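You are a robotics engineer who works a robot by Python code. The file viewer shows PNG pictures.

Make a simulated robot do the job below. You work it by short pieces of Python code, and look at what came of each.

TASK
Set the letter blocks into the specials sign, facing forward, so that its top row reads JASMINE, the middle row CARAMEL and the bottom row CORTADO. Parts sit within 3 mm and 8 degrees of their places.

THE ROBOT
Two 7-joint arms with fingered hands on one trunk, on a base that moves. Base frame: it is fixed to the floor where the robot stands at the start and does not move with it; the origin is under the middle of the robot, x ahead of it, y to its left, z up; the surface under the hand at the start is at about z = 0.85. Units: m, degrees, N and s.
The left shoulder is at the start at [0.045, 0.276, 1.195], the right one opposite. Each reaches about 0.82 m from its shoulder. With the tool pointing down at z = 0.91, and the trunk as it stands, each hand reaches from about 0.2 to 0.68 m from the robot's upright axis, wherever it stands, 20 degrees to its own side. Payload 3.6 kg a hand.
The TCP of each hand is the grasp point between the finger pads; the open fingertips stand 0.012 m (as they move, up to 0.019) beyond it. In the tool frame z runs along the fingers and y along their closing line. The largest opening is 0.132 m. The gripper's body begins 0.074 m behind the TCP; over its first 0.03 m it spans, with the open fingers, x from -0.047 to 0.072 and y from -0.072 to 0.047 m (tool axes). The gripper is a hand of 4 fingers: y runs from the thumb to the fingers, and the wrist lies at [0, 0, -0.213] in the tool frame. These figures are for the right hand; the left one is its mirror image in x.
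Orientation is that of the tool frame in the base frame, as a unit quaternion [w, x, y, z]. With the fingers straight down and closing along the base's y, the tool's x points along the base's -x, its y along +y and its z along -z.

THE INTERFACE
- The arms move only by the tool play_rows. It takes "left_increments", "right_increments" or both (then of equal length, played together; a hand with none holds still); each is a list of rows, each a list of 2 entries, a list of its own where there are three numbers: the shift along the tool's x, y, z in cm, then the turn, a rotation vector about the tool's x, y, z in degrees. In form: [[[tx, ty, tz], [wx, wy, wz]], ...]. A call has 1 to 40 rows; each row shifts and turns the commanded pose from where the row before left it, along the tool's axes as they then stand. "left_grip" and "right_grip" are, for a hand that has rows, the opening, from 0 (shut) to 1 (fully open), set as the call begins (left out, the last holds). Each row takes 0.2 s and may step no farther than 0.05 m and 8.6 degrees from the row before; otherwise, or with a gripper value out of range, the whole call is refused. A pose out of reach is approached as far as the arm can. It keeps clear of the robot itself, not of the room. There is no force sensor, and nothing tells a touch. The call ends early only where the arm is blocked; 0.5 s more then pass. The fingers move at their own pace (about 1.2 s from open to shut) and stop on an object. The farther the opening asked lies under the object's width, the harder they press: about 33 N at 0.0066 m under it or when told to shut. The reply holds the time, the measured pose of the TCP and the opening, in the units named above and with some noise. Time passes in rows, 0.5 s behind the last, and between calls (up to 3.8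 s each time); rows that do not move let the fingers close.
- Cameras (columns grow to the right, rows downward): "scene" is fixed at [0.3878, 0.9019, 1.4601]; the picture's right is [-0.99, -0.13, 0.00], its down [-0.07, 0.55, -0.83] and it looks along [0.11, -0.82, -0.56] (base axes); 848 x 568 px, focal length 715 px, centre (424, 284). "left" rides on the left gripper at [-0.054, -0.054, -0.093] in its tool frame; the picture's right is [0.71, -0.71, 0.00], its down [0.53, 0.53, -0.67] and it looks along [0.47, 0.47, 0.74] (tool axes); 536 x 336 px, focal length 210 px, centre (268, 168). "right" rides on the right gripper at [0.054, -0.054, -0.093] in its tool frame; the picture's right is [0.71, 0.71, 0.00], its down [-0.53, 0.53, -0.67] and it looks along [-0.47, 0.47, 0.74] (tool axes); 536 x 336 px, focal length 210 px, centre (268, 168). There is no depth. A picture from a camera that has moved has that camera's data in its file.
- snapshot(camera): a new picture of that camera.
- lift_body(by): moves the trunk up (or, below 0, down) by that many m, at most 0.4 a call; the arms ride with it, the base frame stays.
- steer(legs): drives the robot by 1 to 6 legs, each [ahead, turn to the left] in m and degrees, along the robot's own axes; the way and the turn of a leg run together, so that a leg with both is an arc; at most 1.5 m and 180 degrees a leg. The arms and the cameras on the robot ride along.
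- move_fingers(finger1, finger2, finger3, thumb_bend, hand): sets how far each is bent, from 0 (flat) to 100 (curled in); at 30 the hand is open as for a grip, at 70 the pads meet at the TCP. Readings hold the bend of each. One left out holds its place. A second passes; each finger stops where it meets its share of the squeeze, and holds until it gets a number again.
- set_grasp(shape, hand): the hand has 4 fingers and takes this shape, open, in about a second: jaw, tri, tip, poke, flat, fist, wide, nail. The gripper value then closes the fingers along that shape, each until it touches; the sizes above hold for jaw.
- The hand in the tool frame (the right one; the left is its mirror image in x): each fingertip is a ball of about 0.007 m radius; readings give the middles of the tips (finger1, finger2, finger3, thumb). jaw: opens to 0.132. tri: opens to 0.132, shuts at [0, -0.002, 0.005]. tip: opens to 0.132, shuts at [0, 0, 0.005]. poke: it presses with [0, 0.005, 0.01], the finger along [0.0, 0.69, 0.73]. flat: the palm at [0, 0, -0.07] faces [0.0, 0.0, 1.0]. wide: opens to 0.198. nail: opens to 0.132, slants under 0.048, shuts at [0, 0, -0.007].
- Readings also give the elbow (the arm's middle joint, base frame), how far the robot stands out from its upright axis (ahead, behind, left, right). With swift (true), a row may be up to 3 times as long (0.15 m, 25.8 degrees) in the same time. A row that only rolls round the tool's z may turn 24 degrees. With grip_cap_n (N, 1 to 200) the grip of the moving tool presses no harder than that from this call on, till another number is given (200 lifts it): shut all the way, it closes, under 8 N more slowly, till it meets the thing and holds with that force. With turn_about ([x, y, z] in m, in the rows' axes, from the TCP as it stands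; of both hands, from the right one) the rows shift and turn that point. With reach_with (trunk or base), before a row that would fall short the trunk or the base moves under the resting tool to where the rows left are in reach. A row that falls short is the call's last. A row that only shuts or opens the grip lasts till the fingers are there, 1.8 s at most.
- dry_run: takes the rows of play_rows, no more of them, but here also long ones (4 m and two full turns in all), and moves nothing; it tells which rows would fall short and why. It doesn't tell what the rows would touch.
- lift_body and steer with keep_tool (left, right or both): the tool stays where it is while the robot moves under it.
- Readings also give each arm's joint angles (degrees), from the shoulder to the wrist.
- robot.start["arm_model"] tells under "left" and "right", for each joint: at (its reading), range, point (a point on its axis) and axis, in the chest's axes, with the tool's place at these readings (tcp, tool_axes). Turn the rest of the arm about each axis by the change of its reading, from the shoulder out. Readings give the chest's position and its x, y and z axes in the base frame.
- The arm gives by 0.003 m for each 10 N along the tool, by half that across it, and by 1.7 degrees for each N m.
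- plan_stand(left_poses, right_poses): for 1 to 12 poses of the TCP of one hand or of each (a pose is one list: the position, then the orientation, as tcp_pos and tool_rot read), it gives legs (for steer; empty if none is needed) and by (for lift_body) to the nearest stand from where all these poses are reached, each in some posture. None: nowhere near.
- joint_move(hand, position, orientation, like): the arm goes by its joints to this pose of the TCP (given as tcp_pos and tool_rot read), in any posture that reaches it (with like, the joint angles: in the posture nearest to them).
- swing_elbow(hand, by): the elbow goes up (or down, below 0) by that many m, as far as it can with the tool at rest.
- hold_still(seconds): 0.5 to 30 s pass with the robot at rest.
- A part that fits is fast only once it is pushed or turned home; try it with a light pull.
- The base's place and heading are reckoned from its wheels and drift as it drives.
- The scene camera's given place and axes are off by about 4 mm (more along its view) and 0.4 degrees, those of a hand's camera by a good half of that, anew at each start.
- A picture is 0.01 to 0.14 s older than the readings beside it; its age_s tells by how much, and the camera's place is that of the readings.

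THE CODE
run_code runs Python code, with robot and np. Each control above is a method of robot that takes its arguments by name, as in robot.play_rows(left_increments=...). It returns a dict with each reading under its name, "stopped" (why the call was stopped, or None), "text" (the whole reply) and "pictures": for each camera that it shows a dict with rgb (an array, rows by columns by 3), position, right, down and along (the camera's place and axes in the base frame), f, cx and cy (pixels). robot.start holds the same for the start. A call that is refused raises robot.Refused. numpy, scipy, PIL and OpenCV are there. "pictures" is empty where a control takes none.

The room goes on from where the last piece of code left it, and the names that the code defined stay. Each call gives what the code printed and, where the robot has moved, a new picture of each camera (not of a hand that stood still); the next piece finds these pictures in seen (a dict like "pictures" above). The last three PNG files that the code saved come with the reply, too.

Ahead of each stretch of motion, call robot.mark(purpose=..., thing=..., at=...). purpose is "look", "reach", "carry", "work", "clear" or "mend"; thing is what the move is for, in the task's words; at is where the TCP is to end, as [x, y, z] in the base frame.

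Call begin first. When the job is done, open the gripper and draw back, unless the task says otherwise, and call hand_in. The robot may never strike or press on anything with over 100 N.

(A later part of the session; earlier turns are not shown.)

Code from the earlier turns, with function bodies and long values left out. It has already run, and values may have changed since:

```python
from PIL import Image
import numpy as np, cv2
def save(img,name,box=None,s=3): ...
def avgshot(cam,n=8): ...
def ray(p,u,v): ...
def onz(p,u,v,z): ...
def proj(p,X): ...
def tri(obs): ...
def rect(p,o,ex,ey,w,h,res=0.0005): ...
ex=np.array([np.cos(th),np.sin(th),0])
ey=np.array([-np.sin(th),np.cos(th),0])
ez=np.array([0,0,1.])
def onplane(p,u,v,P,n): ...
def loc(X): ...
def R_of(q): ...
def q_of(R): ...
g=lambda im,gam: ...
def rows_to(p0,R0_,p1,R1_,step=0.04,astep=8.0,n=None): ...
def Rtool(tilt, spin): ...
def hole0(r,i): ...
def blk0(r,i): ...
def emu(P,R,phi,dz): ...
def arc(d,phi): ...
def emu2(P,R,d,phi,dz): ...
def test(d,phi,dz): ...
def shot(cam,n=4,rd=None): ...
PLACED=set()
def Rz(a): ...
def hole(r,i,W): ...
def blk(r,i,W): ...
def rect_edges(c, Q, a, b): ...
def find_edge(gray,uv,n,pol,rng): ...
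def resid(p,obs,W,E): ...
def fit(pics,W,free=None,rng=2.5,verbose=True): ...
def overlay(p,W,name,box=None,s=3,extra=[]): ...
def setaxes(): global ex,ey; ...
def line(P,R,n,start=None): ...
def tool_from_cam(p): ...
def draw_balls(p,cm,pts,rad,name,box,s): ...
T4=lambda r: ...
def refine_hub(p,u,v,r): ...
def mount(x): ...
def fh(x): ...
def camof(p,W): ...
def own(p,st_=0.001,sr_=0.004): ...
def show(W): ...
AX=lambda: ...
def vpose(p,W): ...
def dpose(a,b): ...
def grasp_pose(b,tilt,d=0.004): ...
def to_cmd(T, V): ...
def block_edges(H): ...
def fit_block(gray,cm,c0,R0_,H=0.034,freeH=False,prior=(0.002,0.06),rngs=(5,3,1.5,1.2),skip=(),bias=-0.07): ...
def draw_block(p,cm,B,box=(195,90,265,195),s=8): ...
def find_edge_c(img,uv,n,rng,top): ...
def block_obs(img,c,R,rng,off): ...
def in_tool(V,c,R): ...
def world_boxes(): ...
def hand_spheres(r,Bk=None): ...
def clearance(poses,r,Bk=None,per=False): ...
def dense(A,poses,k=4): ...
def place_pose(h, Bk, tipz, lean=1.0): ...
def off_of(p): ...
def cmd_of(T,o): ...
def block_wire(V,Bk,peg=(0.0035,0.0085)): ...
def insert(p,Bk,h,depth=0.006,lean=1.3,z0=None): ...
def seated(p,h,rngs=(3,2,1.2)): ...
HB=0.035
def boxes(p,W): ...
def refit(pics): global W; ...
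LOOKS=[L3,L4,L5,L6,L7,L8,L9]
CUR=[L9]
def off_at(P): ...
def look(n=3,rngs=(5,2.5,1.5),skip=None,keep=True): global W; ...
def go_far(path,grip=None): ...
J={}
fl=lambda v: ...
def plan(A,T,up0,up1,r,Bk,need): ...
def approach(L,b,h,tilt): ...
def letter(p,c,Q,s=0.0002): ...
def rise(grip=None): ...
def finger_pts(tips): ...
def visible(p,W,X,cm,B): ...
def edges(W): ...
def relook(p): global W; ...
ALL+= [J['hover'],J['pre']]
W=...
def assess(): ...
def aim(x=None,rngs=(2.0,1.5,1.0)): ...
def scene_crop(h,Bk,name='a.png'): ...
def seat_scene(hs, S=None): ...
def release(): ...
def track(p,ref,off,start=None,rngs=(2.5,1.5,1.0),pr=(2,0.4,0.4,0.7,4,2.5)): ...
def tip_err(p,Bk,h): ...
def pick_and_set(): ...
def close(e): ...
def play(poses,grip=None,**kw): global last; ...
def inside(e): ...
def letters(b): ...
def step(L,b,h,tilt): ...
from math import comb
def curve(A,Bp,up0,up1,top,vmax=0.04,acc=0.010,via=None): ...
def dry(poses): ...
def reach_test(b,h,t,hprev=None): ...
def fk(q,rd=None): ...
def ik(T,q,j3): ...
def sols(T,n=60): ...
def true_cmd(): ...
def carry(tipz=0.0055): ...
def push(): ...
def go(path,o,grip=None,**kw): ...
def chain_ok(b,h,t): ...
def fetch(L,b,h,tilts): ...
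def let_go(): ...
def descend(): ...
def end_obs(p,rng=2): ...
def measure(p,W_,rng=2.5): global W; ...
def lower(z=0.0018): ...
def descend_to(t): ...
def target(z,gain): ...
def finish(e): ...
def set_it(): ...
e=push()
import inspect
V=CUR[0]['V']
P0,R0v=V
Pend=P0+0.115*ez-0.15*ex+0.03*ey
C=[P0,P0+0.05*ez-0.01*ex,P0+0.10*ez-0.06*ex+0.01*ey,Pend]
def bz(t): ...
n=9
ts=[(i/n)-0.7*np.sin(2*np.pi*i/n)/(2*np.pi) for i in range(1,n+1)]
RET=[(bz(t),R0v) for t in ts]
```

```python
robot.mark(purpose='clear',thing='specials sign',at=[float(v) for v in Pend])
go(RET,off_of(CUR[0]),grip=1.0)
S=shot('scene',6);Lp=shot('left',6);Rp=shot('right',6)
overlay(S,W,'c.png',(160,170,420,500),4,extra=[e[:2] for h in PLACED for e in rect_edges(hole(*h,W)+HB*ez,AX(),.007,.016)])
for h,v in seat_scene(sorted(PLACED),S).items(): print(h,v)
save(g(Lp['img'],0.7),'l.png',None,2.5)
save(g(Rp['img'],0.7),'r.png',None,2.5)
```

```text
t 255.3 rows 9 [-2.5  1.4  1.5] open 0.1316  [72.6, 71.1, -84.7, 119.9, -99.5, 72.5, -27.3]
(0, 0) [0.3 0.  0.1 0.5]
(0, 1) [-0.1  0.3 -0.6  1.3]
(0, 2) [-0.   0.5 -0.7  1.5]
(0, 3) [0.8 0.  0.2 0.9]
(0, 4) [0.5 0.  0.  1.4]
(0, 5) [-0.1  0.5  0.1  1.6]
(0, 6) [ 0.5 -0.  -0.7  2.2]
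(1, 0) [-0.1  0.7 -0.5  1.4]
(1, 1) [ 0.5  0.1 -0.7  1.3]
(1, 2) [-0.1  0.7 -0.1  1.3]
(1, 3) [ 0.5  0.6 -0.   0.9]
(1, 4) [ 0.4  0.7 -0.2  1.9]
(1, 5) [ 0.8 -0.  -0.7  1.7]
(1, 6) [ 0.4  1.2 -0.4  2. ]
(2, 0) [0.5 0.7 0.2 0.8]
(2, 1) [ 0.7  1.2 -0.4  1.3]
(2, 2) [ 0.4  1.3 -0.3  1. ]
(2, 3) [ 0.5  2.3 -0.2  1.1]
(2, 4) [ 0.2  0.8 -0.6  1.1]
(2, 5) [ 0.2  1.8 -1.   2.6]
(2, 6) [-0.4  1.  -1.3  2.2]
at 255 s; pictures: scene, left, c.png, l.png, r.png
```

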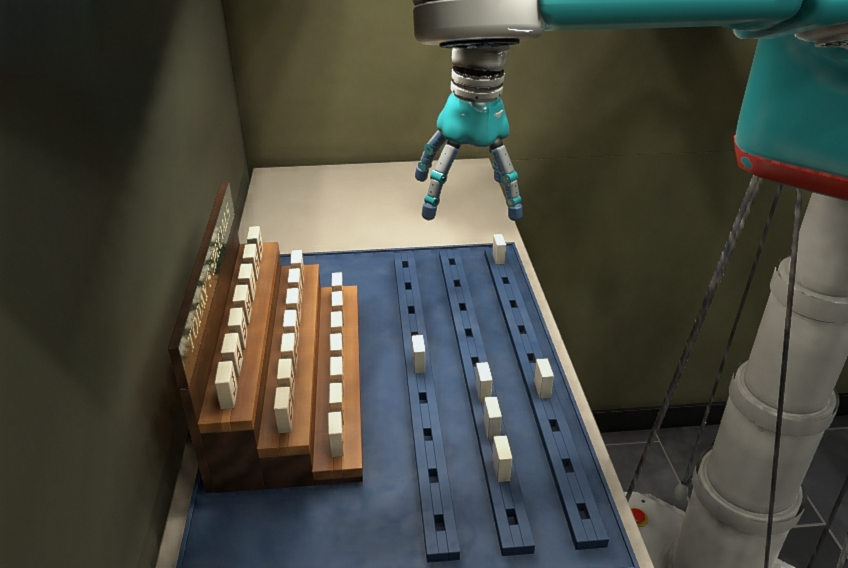

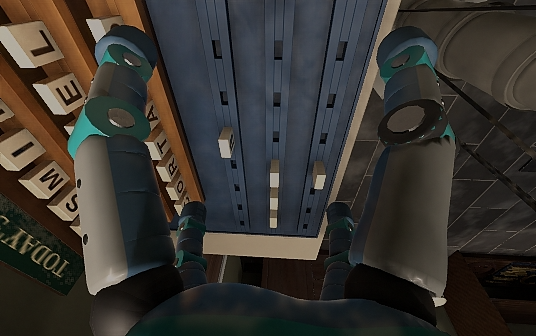

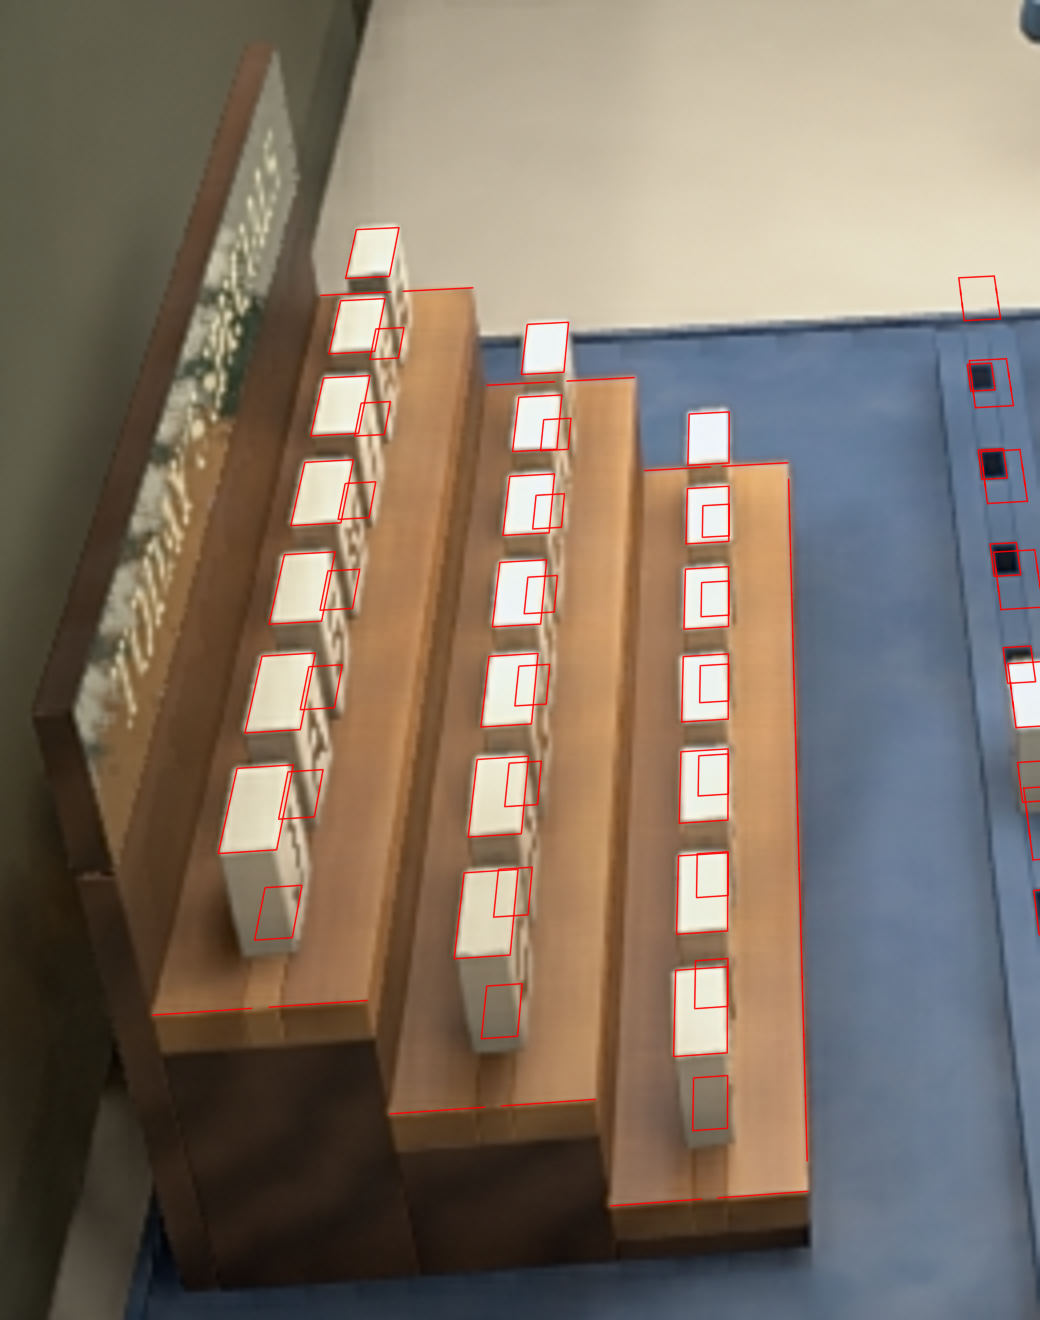

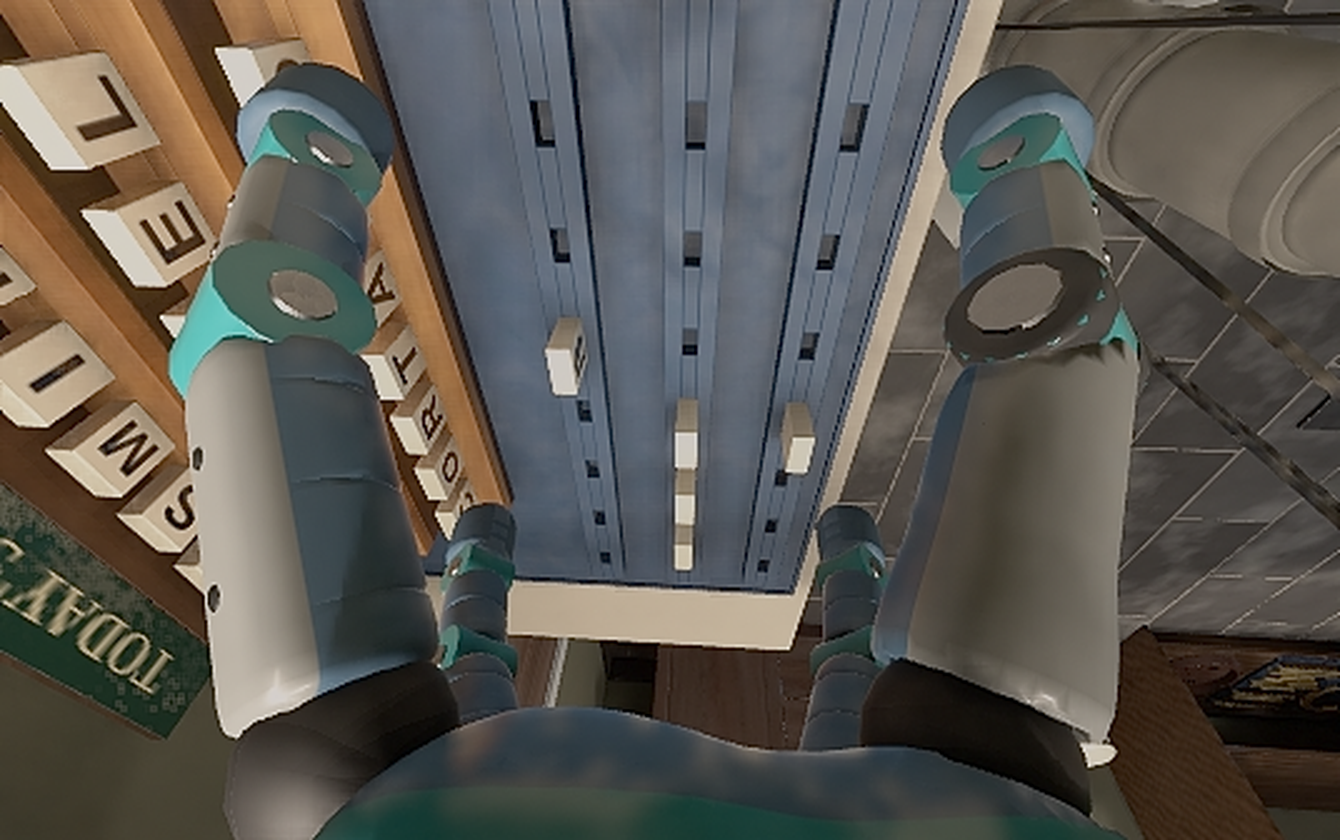

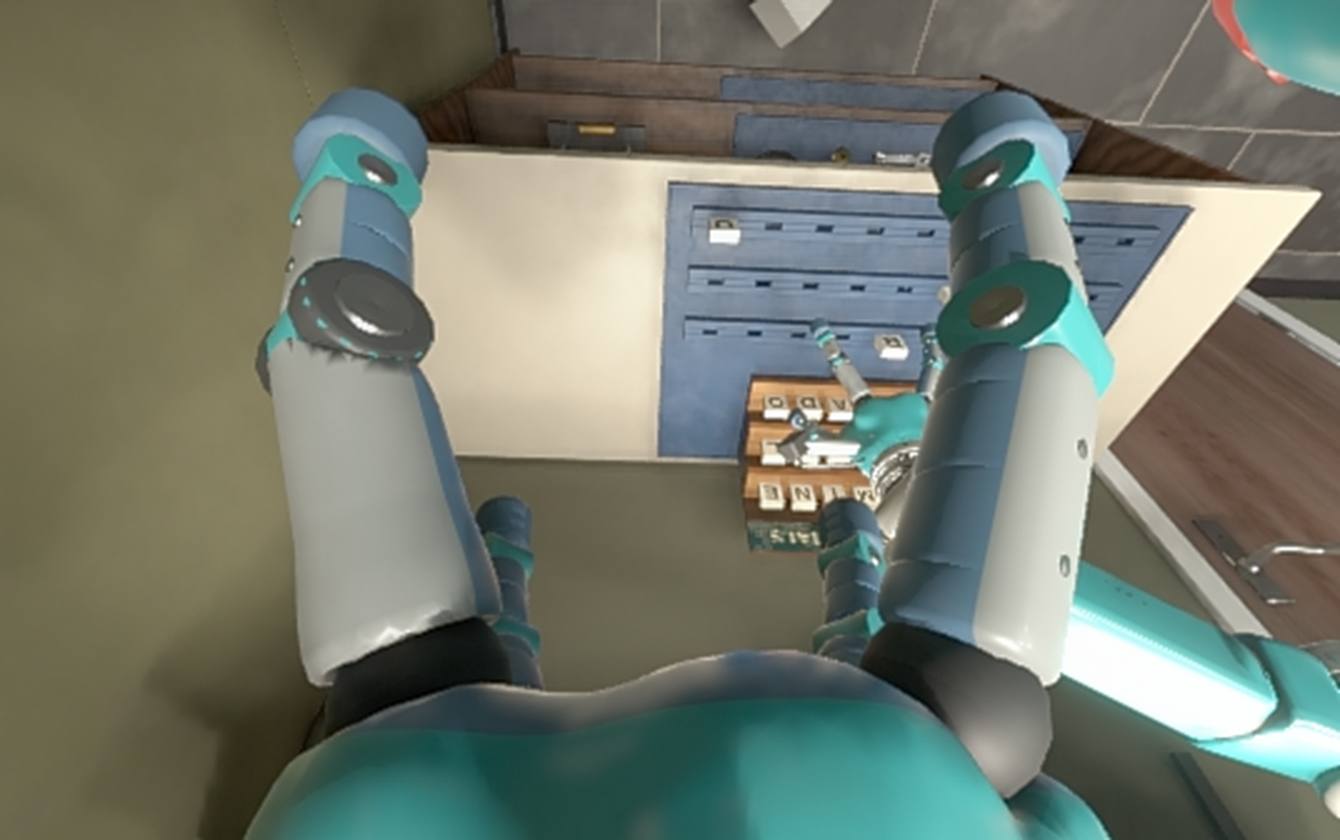

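```python
cands={}
Ln=look(keep=False)
rows=[]
for r in (2,1,0):
    tiles=[]
    for i in range(7):
        c=hole(r,i,W)+HB*ez;Q=AX();best=(-1,None,None)
        corners=np.array([c-Q[:,0]*0.007+sy*Q[:,1]*0.016-ez*sz for sy,sz in ((1,0),(-1,0),(-1,.035),(1,.035))])
        for k,p in enumerate(LOOKS+[Ln,Rp]):
            if (r,i) not in p['placed']: continue
            try: cm=camof(p,W)
            except Exception: continue
            if ((corners-cm['position'])@cm['along']).min()<0.02 or (cm['position']-corners[0])@Q[:,0]>-0.005: continue
            uv=proj(cm,corners)
            if uv.min()<0 or uv[:,0].max()>535 or uv[:,1].max()>335: continue
            area=cv2.contourArea(uv.astype(np.float32))
            t=np.asarray(letter(p,c,Q)).astype(float);h,w=t.shape[:2]
            core=t[int(.1*h):int(.9*h),int(.1*w):int(.9*w)]
            ref=np.percentile(core[...,0],85)
            warm=(core[...,0]>core[...,2]*1.1)&(core[...,0]<core[...,2]*1.9)&(core[...,0]>0.7*ref)
            m=np.ones(core.shape[:2],bool);hh,ww=m.shape;m[int(.12*hh):int(.88*hh),int(.15*ww):int(.85*ww)]=False
            inner=core[~m][:,0];dark=(inner<0.6*ref).mean()
            s=warm[m].mean()**8*min(area,600)**0.5*(0.06<dark<0.55)
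            if s>best[0]: best=(s,t,k)
        t=best[1];tiles.append(np.pad(np.clip(t*230/np.percentile(t[...,0],90),0,255).astype(np.uint8),((4,4),(4,4),(0,0))));print((r,i),best[2],round(best[0],1),end='; ')
    rows.append(np.hstack(tiles))
Image.fromarray(np.vstack(rows)).save('m.png')
save(np.ascontiguousarray(g(Rp['img'],0.9)[::-1,::-1]),'r.png',(536-390,336-235,536-280,336-135),9)
```

```text
look: 108 edges, res 0.25; vis-cmd [-2.12  2.34  1.53] [-0.02  0.5  -0.18] sd [0.48 0.43 0.23]
(2, 0) 105 17.0; (2, 1) 112 21.6; (2, 2) 141 23.5; (2, 3) 62 19.2; (2, 4) 132 23.0; (2, 5) 142 6.1; (2, 6) 45 8.4; (1, 0) 120 22.0; (1, 1) 97 17.5; (1, 2) 71 3.0; (1, 3) 94 22.4; (1, 4) 93 21.0; (1, 5) 141 16.5; (1, 6) 141 23.7; (0, 0) 106 16.8; (0, 1) 108 18.2; (0, 2) 113 14.5; (0, 3) 141 5.3; (0, 4) 142 1.4; (0, 5) 142 3.3; (0, 6) 142 1.5;
at 255 s; pictures: m.png, r.png
```

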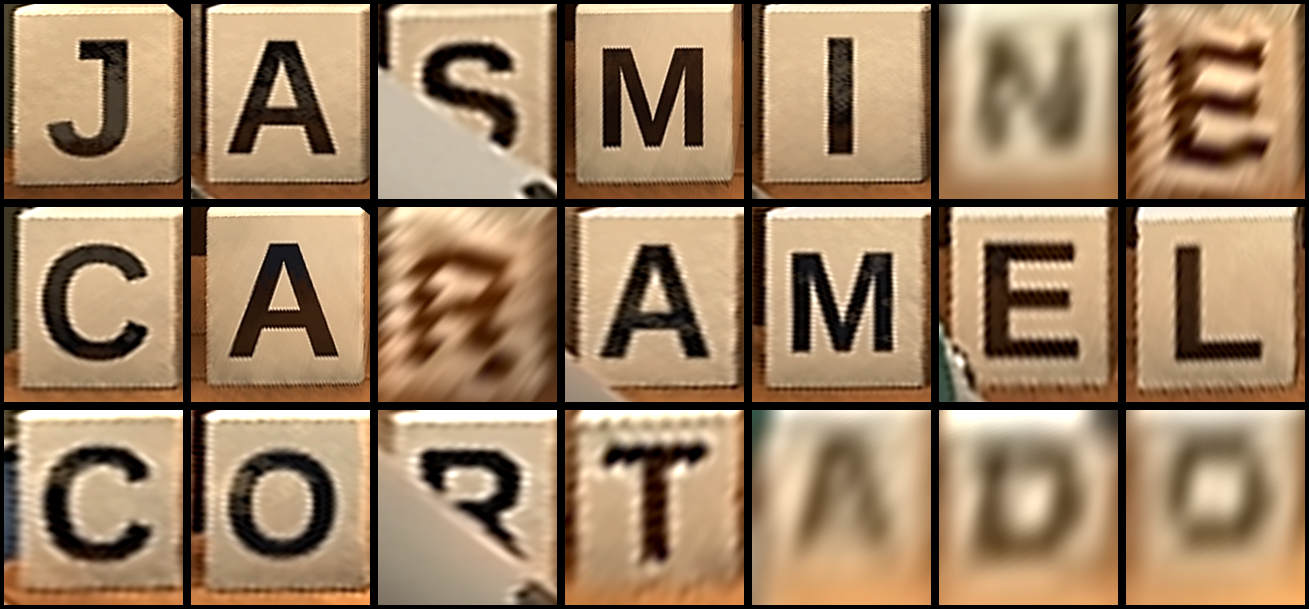

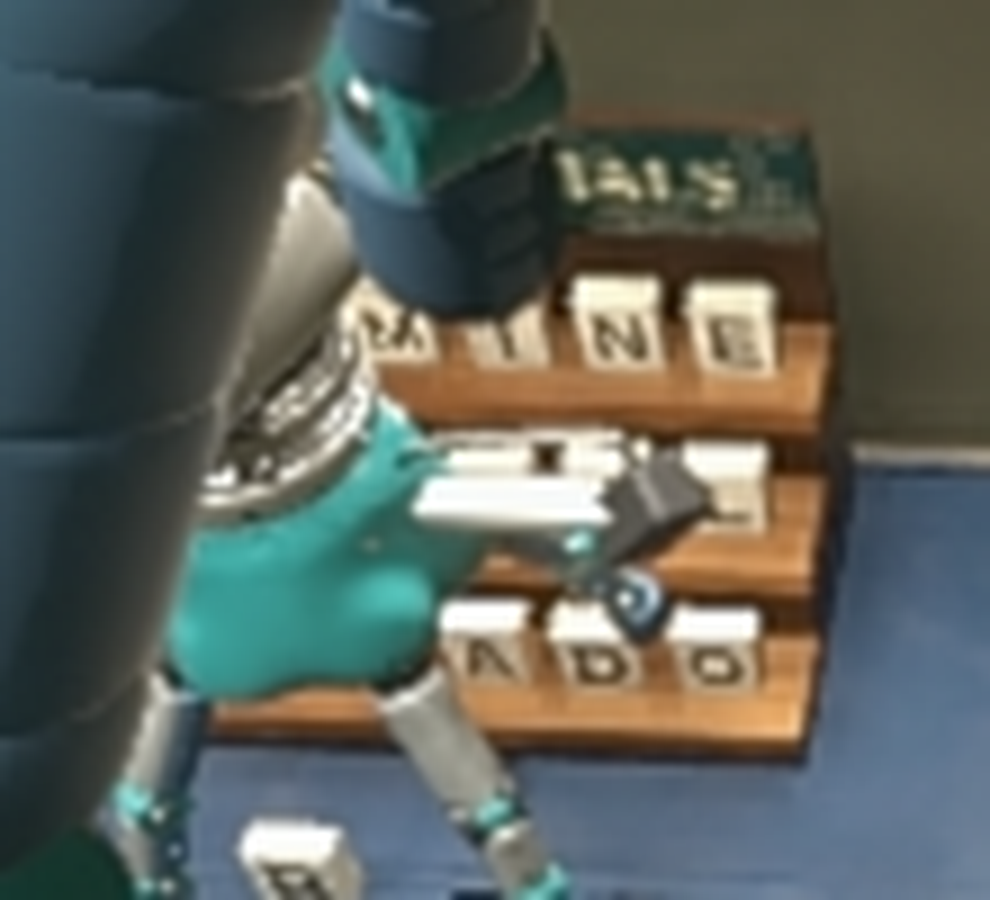

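```python
def views(c,Q,cond,N=7):
    corners=np.array([c-Q[:,0]*0.007+sy*Q[:,1]*0.016-ez*sz for sy,sz in ((1,0),(-1,0),(-1,.035),(1,.035))]);out=[]
    for k,p in enumerate(LOOKS+[Ln]):
        if not cond(p): continue
        cm=camof(p,W)
        if ((corners-cm['position'])@cm['along']).min()<0.02 or (cm['position']-corners[0])@Q[:,0]>-0.005: continue
        uv=proj(cm,corners)
        if uv.min()<0 or uv[:,0].max()>535 or uv[:,1].max()>335: continue
        t=np.asarray(letter(p,c,Q)).astype(float)
        warm=((t[...,0]>t[...,2]*1.22)&(t[...,0]>70)).mean()
        out.append((warm**3*cv2.contourArea(uv.astype(np.float32))**0.5,k,t))
    out.sort(key=lambda a:-a[0]);print([(k,round(s,1)) for s,k,t in out[:N]])
    ts=[np.clip(t*230/np.percentile(t[...,0],90),0,255).astype(np.uint8) for s,k,t in out[:N]]
    return np.hstack(ts+[ts[0]*0]*(N-len(ts)))
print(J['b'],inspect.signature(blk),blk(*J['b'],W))
a=views(hole(1,2,W)+HB*ez,AX(),lambda p:(1,2) in p['placed'])
cb=blk(*J['b'],W);cb=cb[0] if isinstance(cb,tuple) else cb
b=views(np.array(cb),AX(),lambda p:J['b'] not in p['gone'])
Image.fromarray(np.vstack([a,b])).save('m2.png')
```

```text
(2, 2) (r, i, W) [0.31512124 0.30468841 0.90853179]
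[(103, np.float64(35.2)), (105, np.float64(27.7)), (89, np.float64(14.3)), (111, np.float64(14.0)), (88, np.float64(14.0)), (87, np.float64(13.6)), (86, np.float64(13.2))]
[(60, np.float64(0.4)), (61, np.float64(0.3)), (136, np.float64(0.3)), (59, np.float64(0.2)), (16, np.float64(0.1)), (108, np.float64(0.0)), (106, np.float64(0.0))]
at 255 s; pictures: m2.png
```

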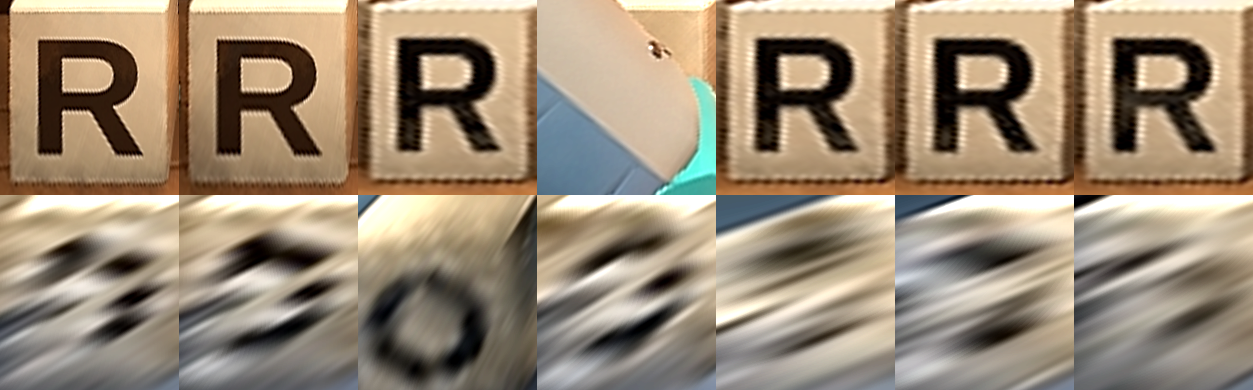

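```python
ts=[]
p=LOOKS[-1];ts.append(np.asarray(letter(p,hole(0,6,W)+HB*ez,AX())))
R2=shot('right',12);ts.append(np.asarray(letter(R2,hole(0,6,W)+HB*ez,AX())))
for p in ALL:
    try:
        cm=camof(p,W);uv=proj(cm,np.array(cb));print(p['cam'],np.round(cm['position'],2),np.round(uv),round(float((cm['position']-cb)@ex),3))
        if 0<uv[0]<p['rgb'].shape[1] and 0<uv[1]<p['rgb'].shape[0] and (cm['position']-cb)@ex<-0.005: ts.append(np.asarray(letter(p,np.array(cb),AX())))
    except Exception as e: print(e)
Image.fromarray(np.hstack([np.clip(t.astype(float)*230/np.percentile(t[...,0],90),0,255).astype(np.uint8) for t in ts])).save('m3.png')
save(g(LOOKS[-1]['img'],0.7),'o.png',(205,75,285,175),8)
```

```text
scene [0.38 0.91 1.47] [557. 403.] 0.202
right [ 0.3  -0.06  1.31] [375. 137.] -0.096
left [0.46 0.08 1.44] [297. 106.] 0.089
left [0.44 0.07 1.03] [326. 253.] 0.071
left [0.41 0.07 0.99] [313. 294.] 0.038
left [0.41 0.07 1.06] [310. 237.] 0.037
left [0.64 0.32 1.1 ] [729.  89.] 0.32
left [0.64 0.32 1.1 ] [737.  88.] 0.318
left [0.64 0.33 1.09] [749.  86.] 0.319
left [0.41 0.38 1.01] [1130. -470.] 0.111
left [0.41 0.37 1.  ] [1368. -576.] 0.11
at 255 s; pictures: m3.png, o.png
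```

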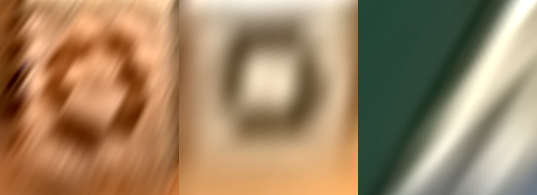

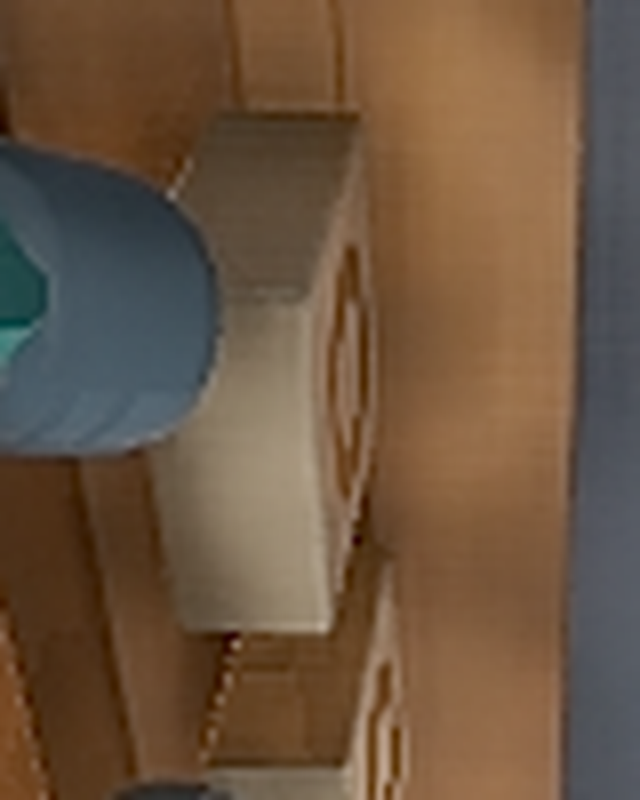

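Request:
hand_in()

```text
Handed in.
```

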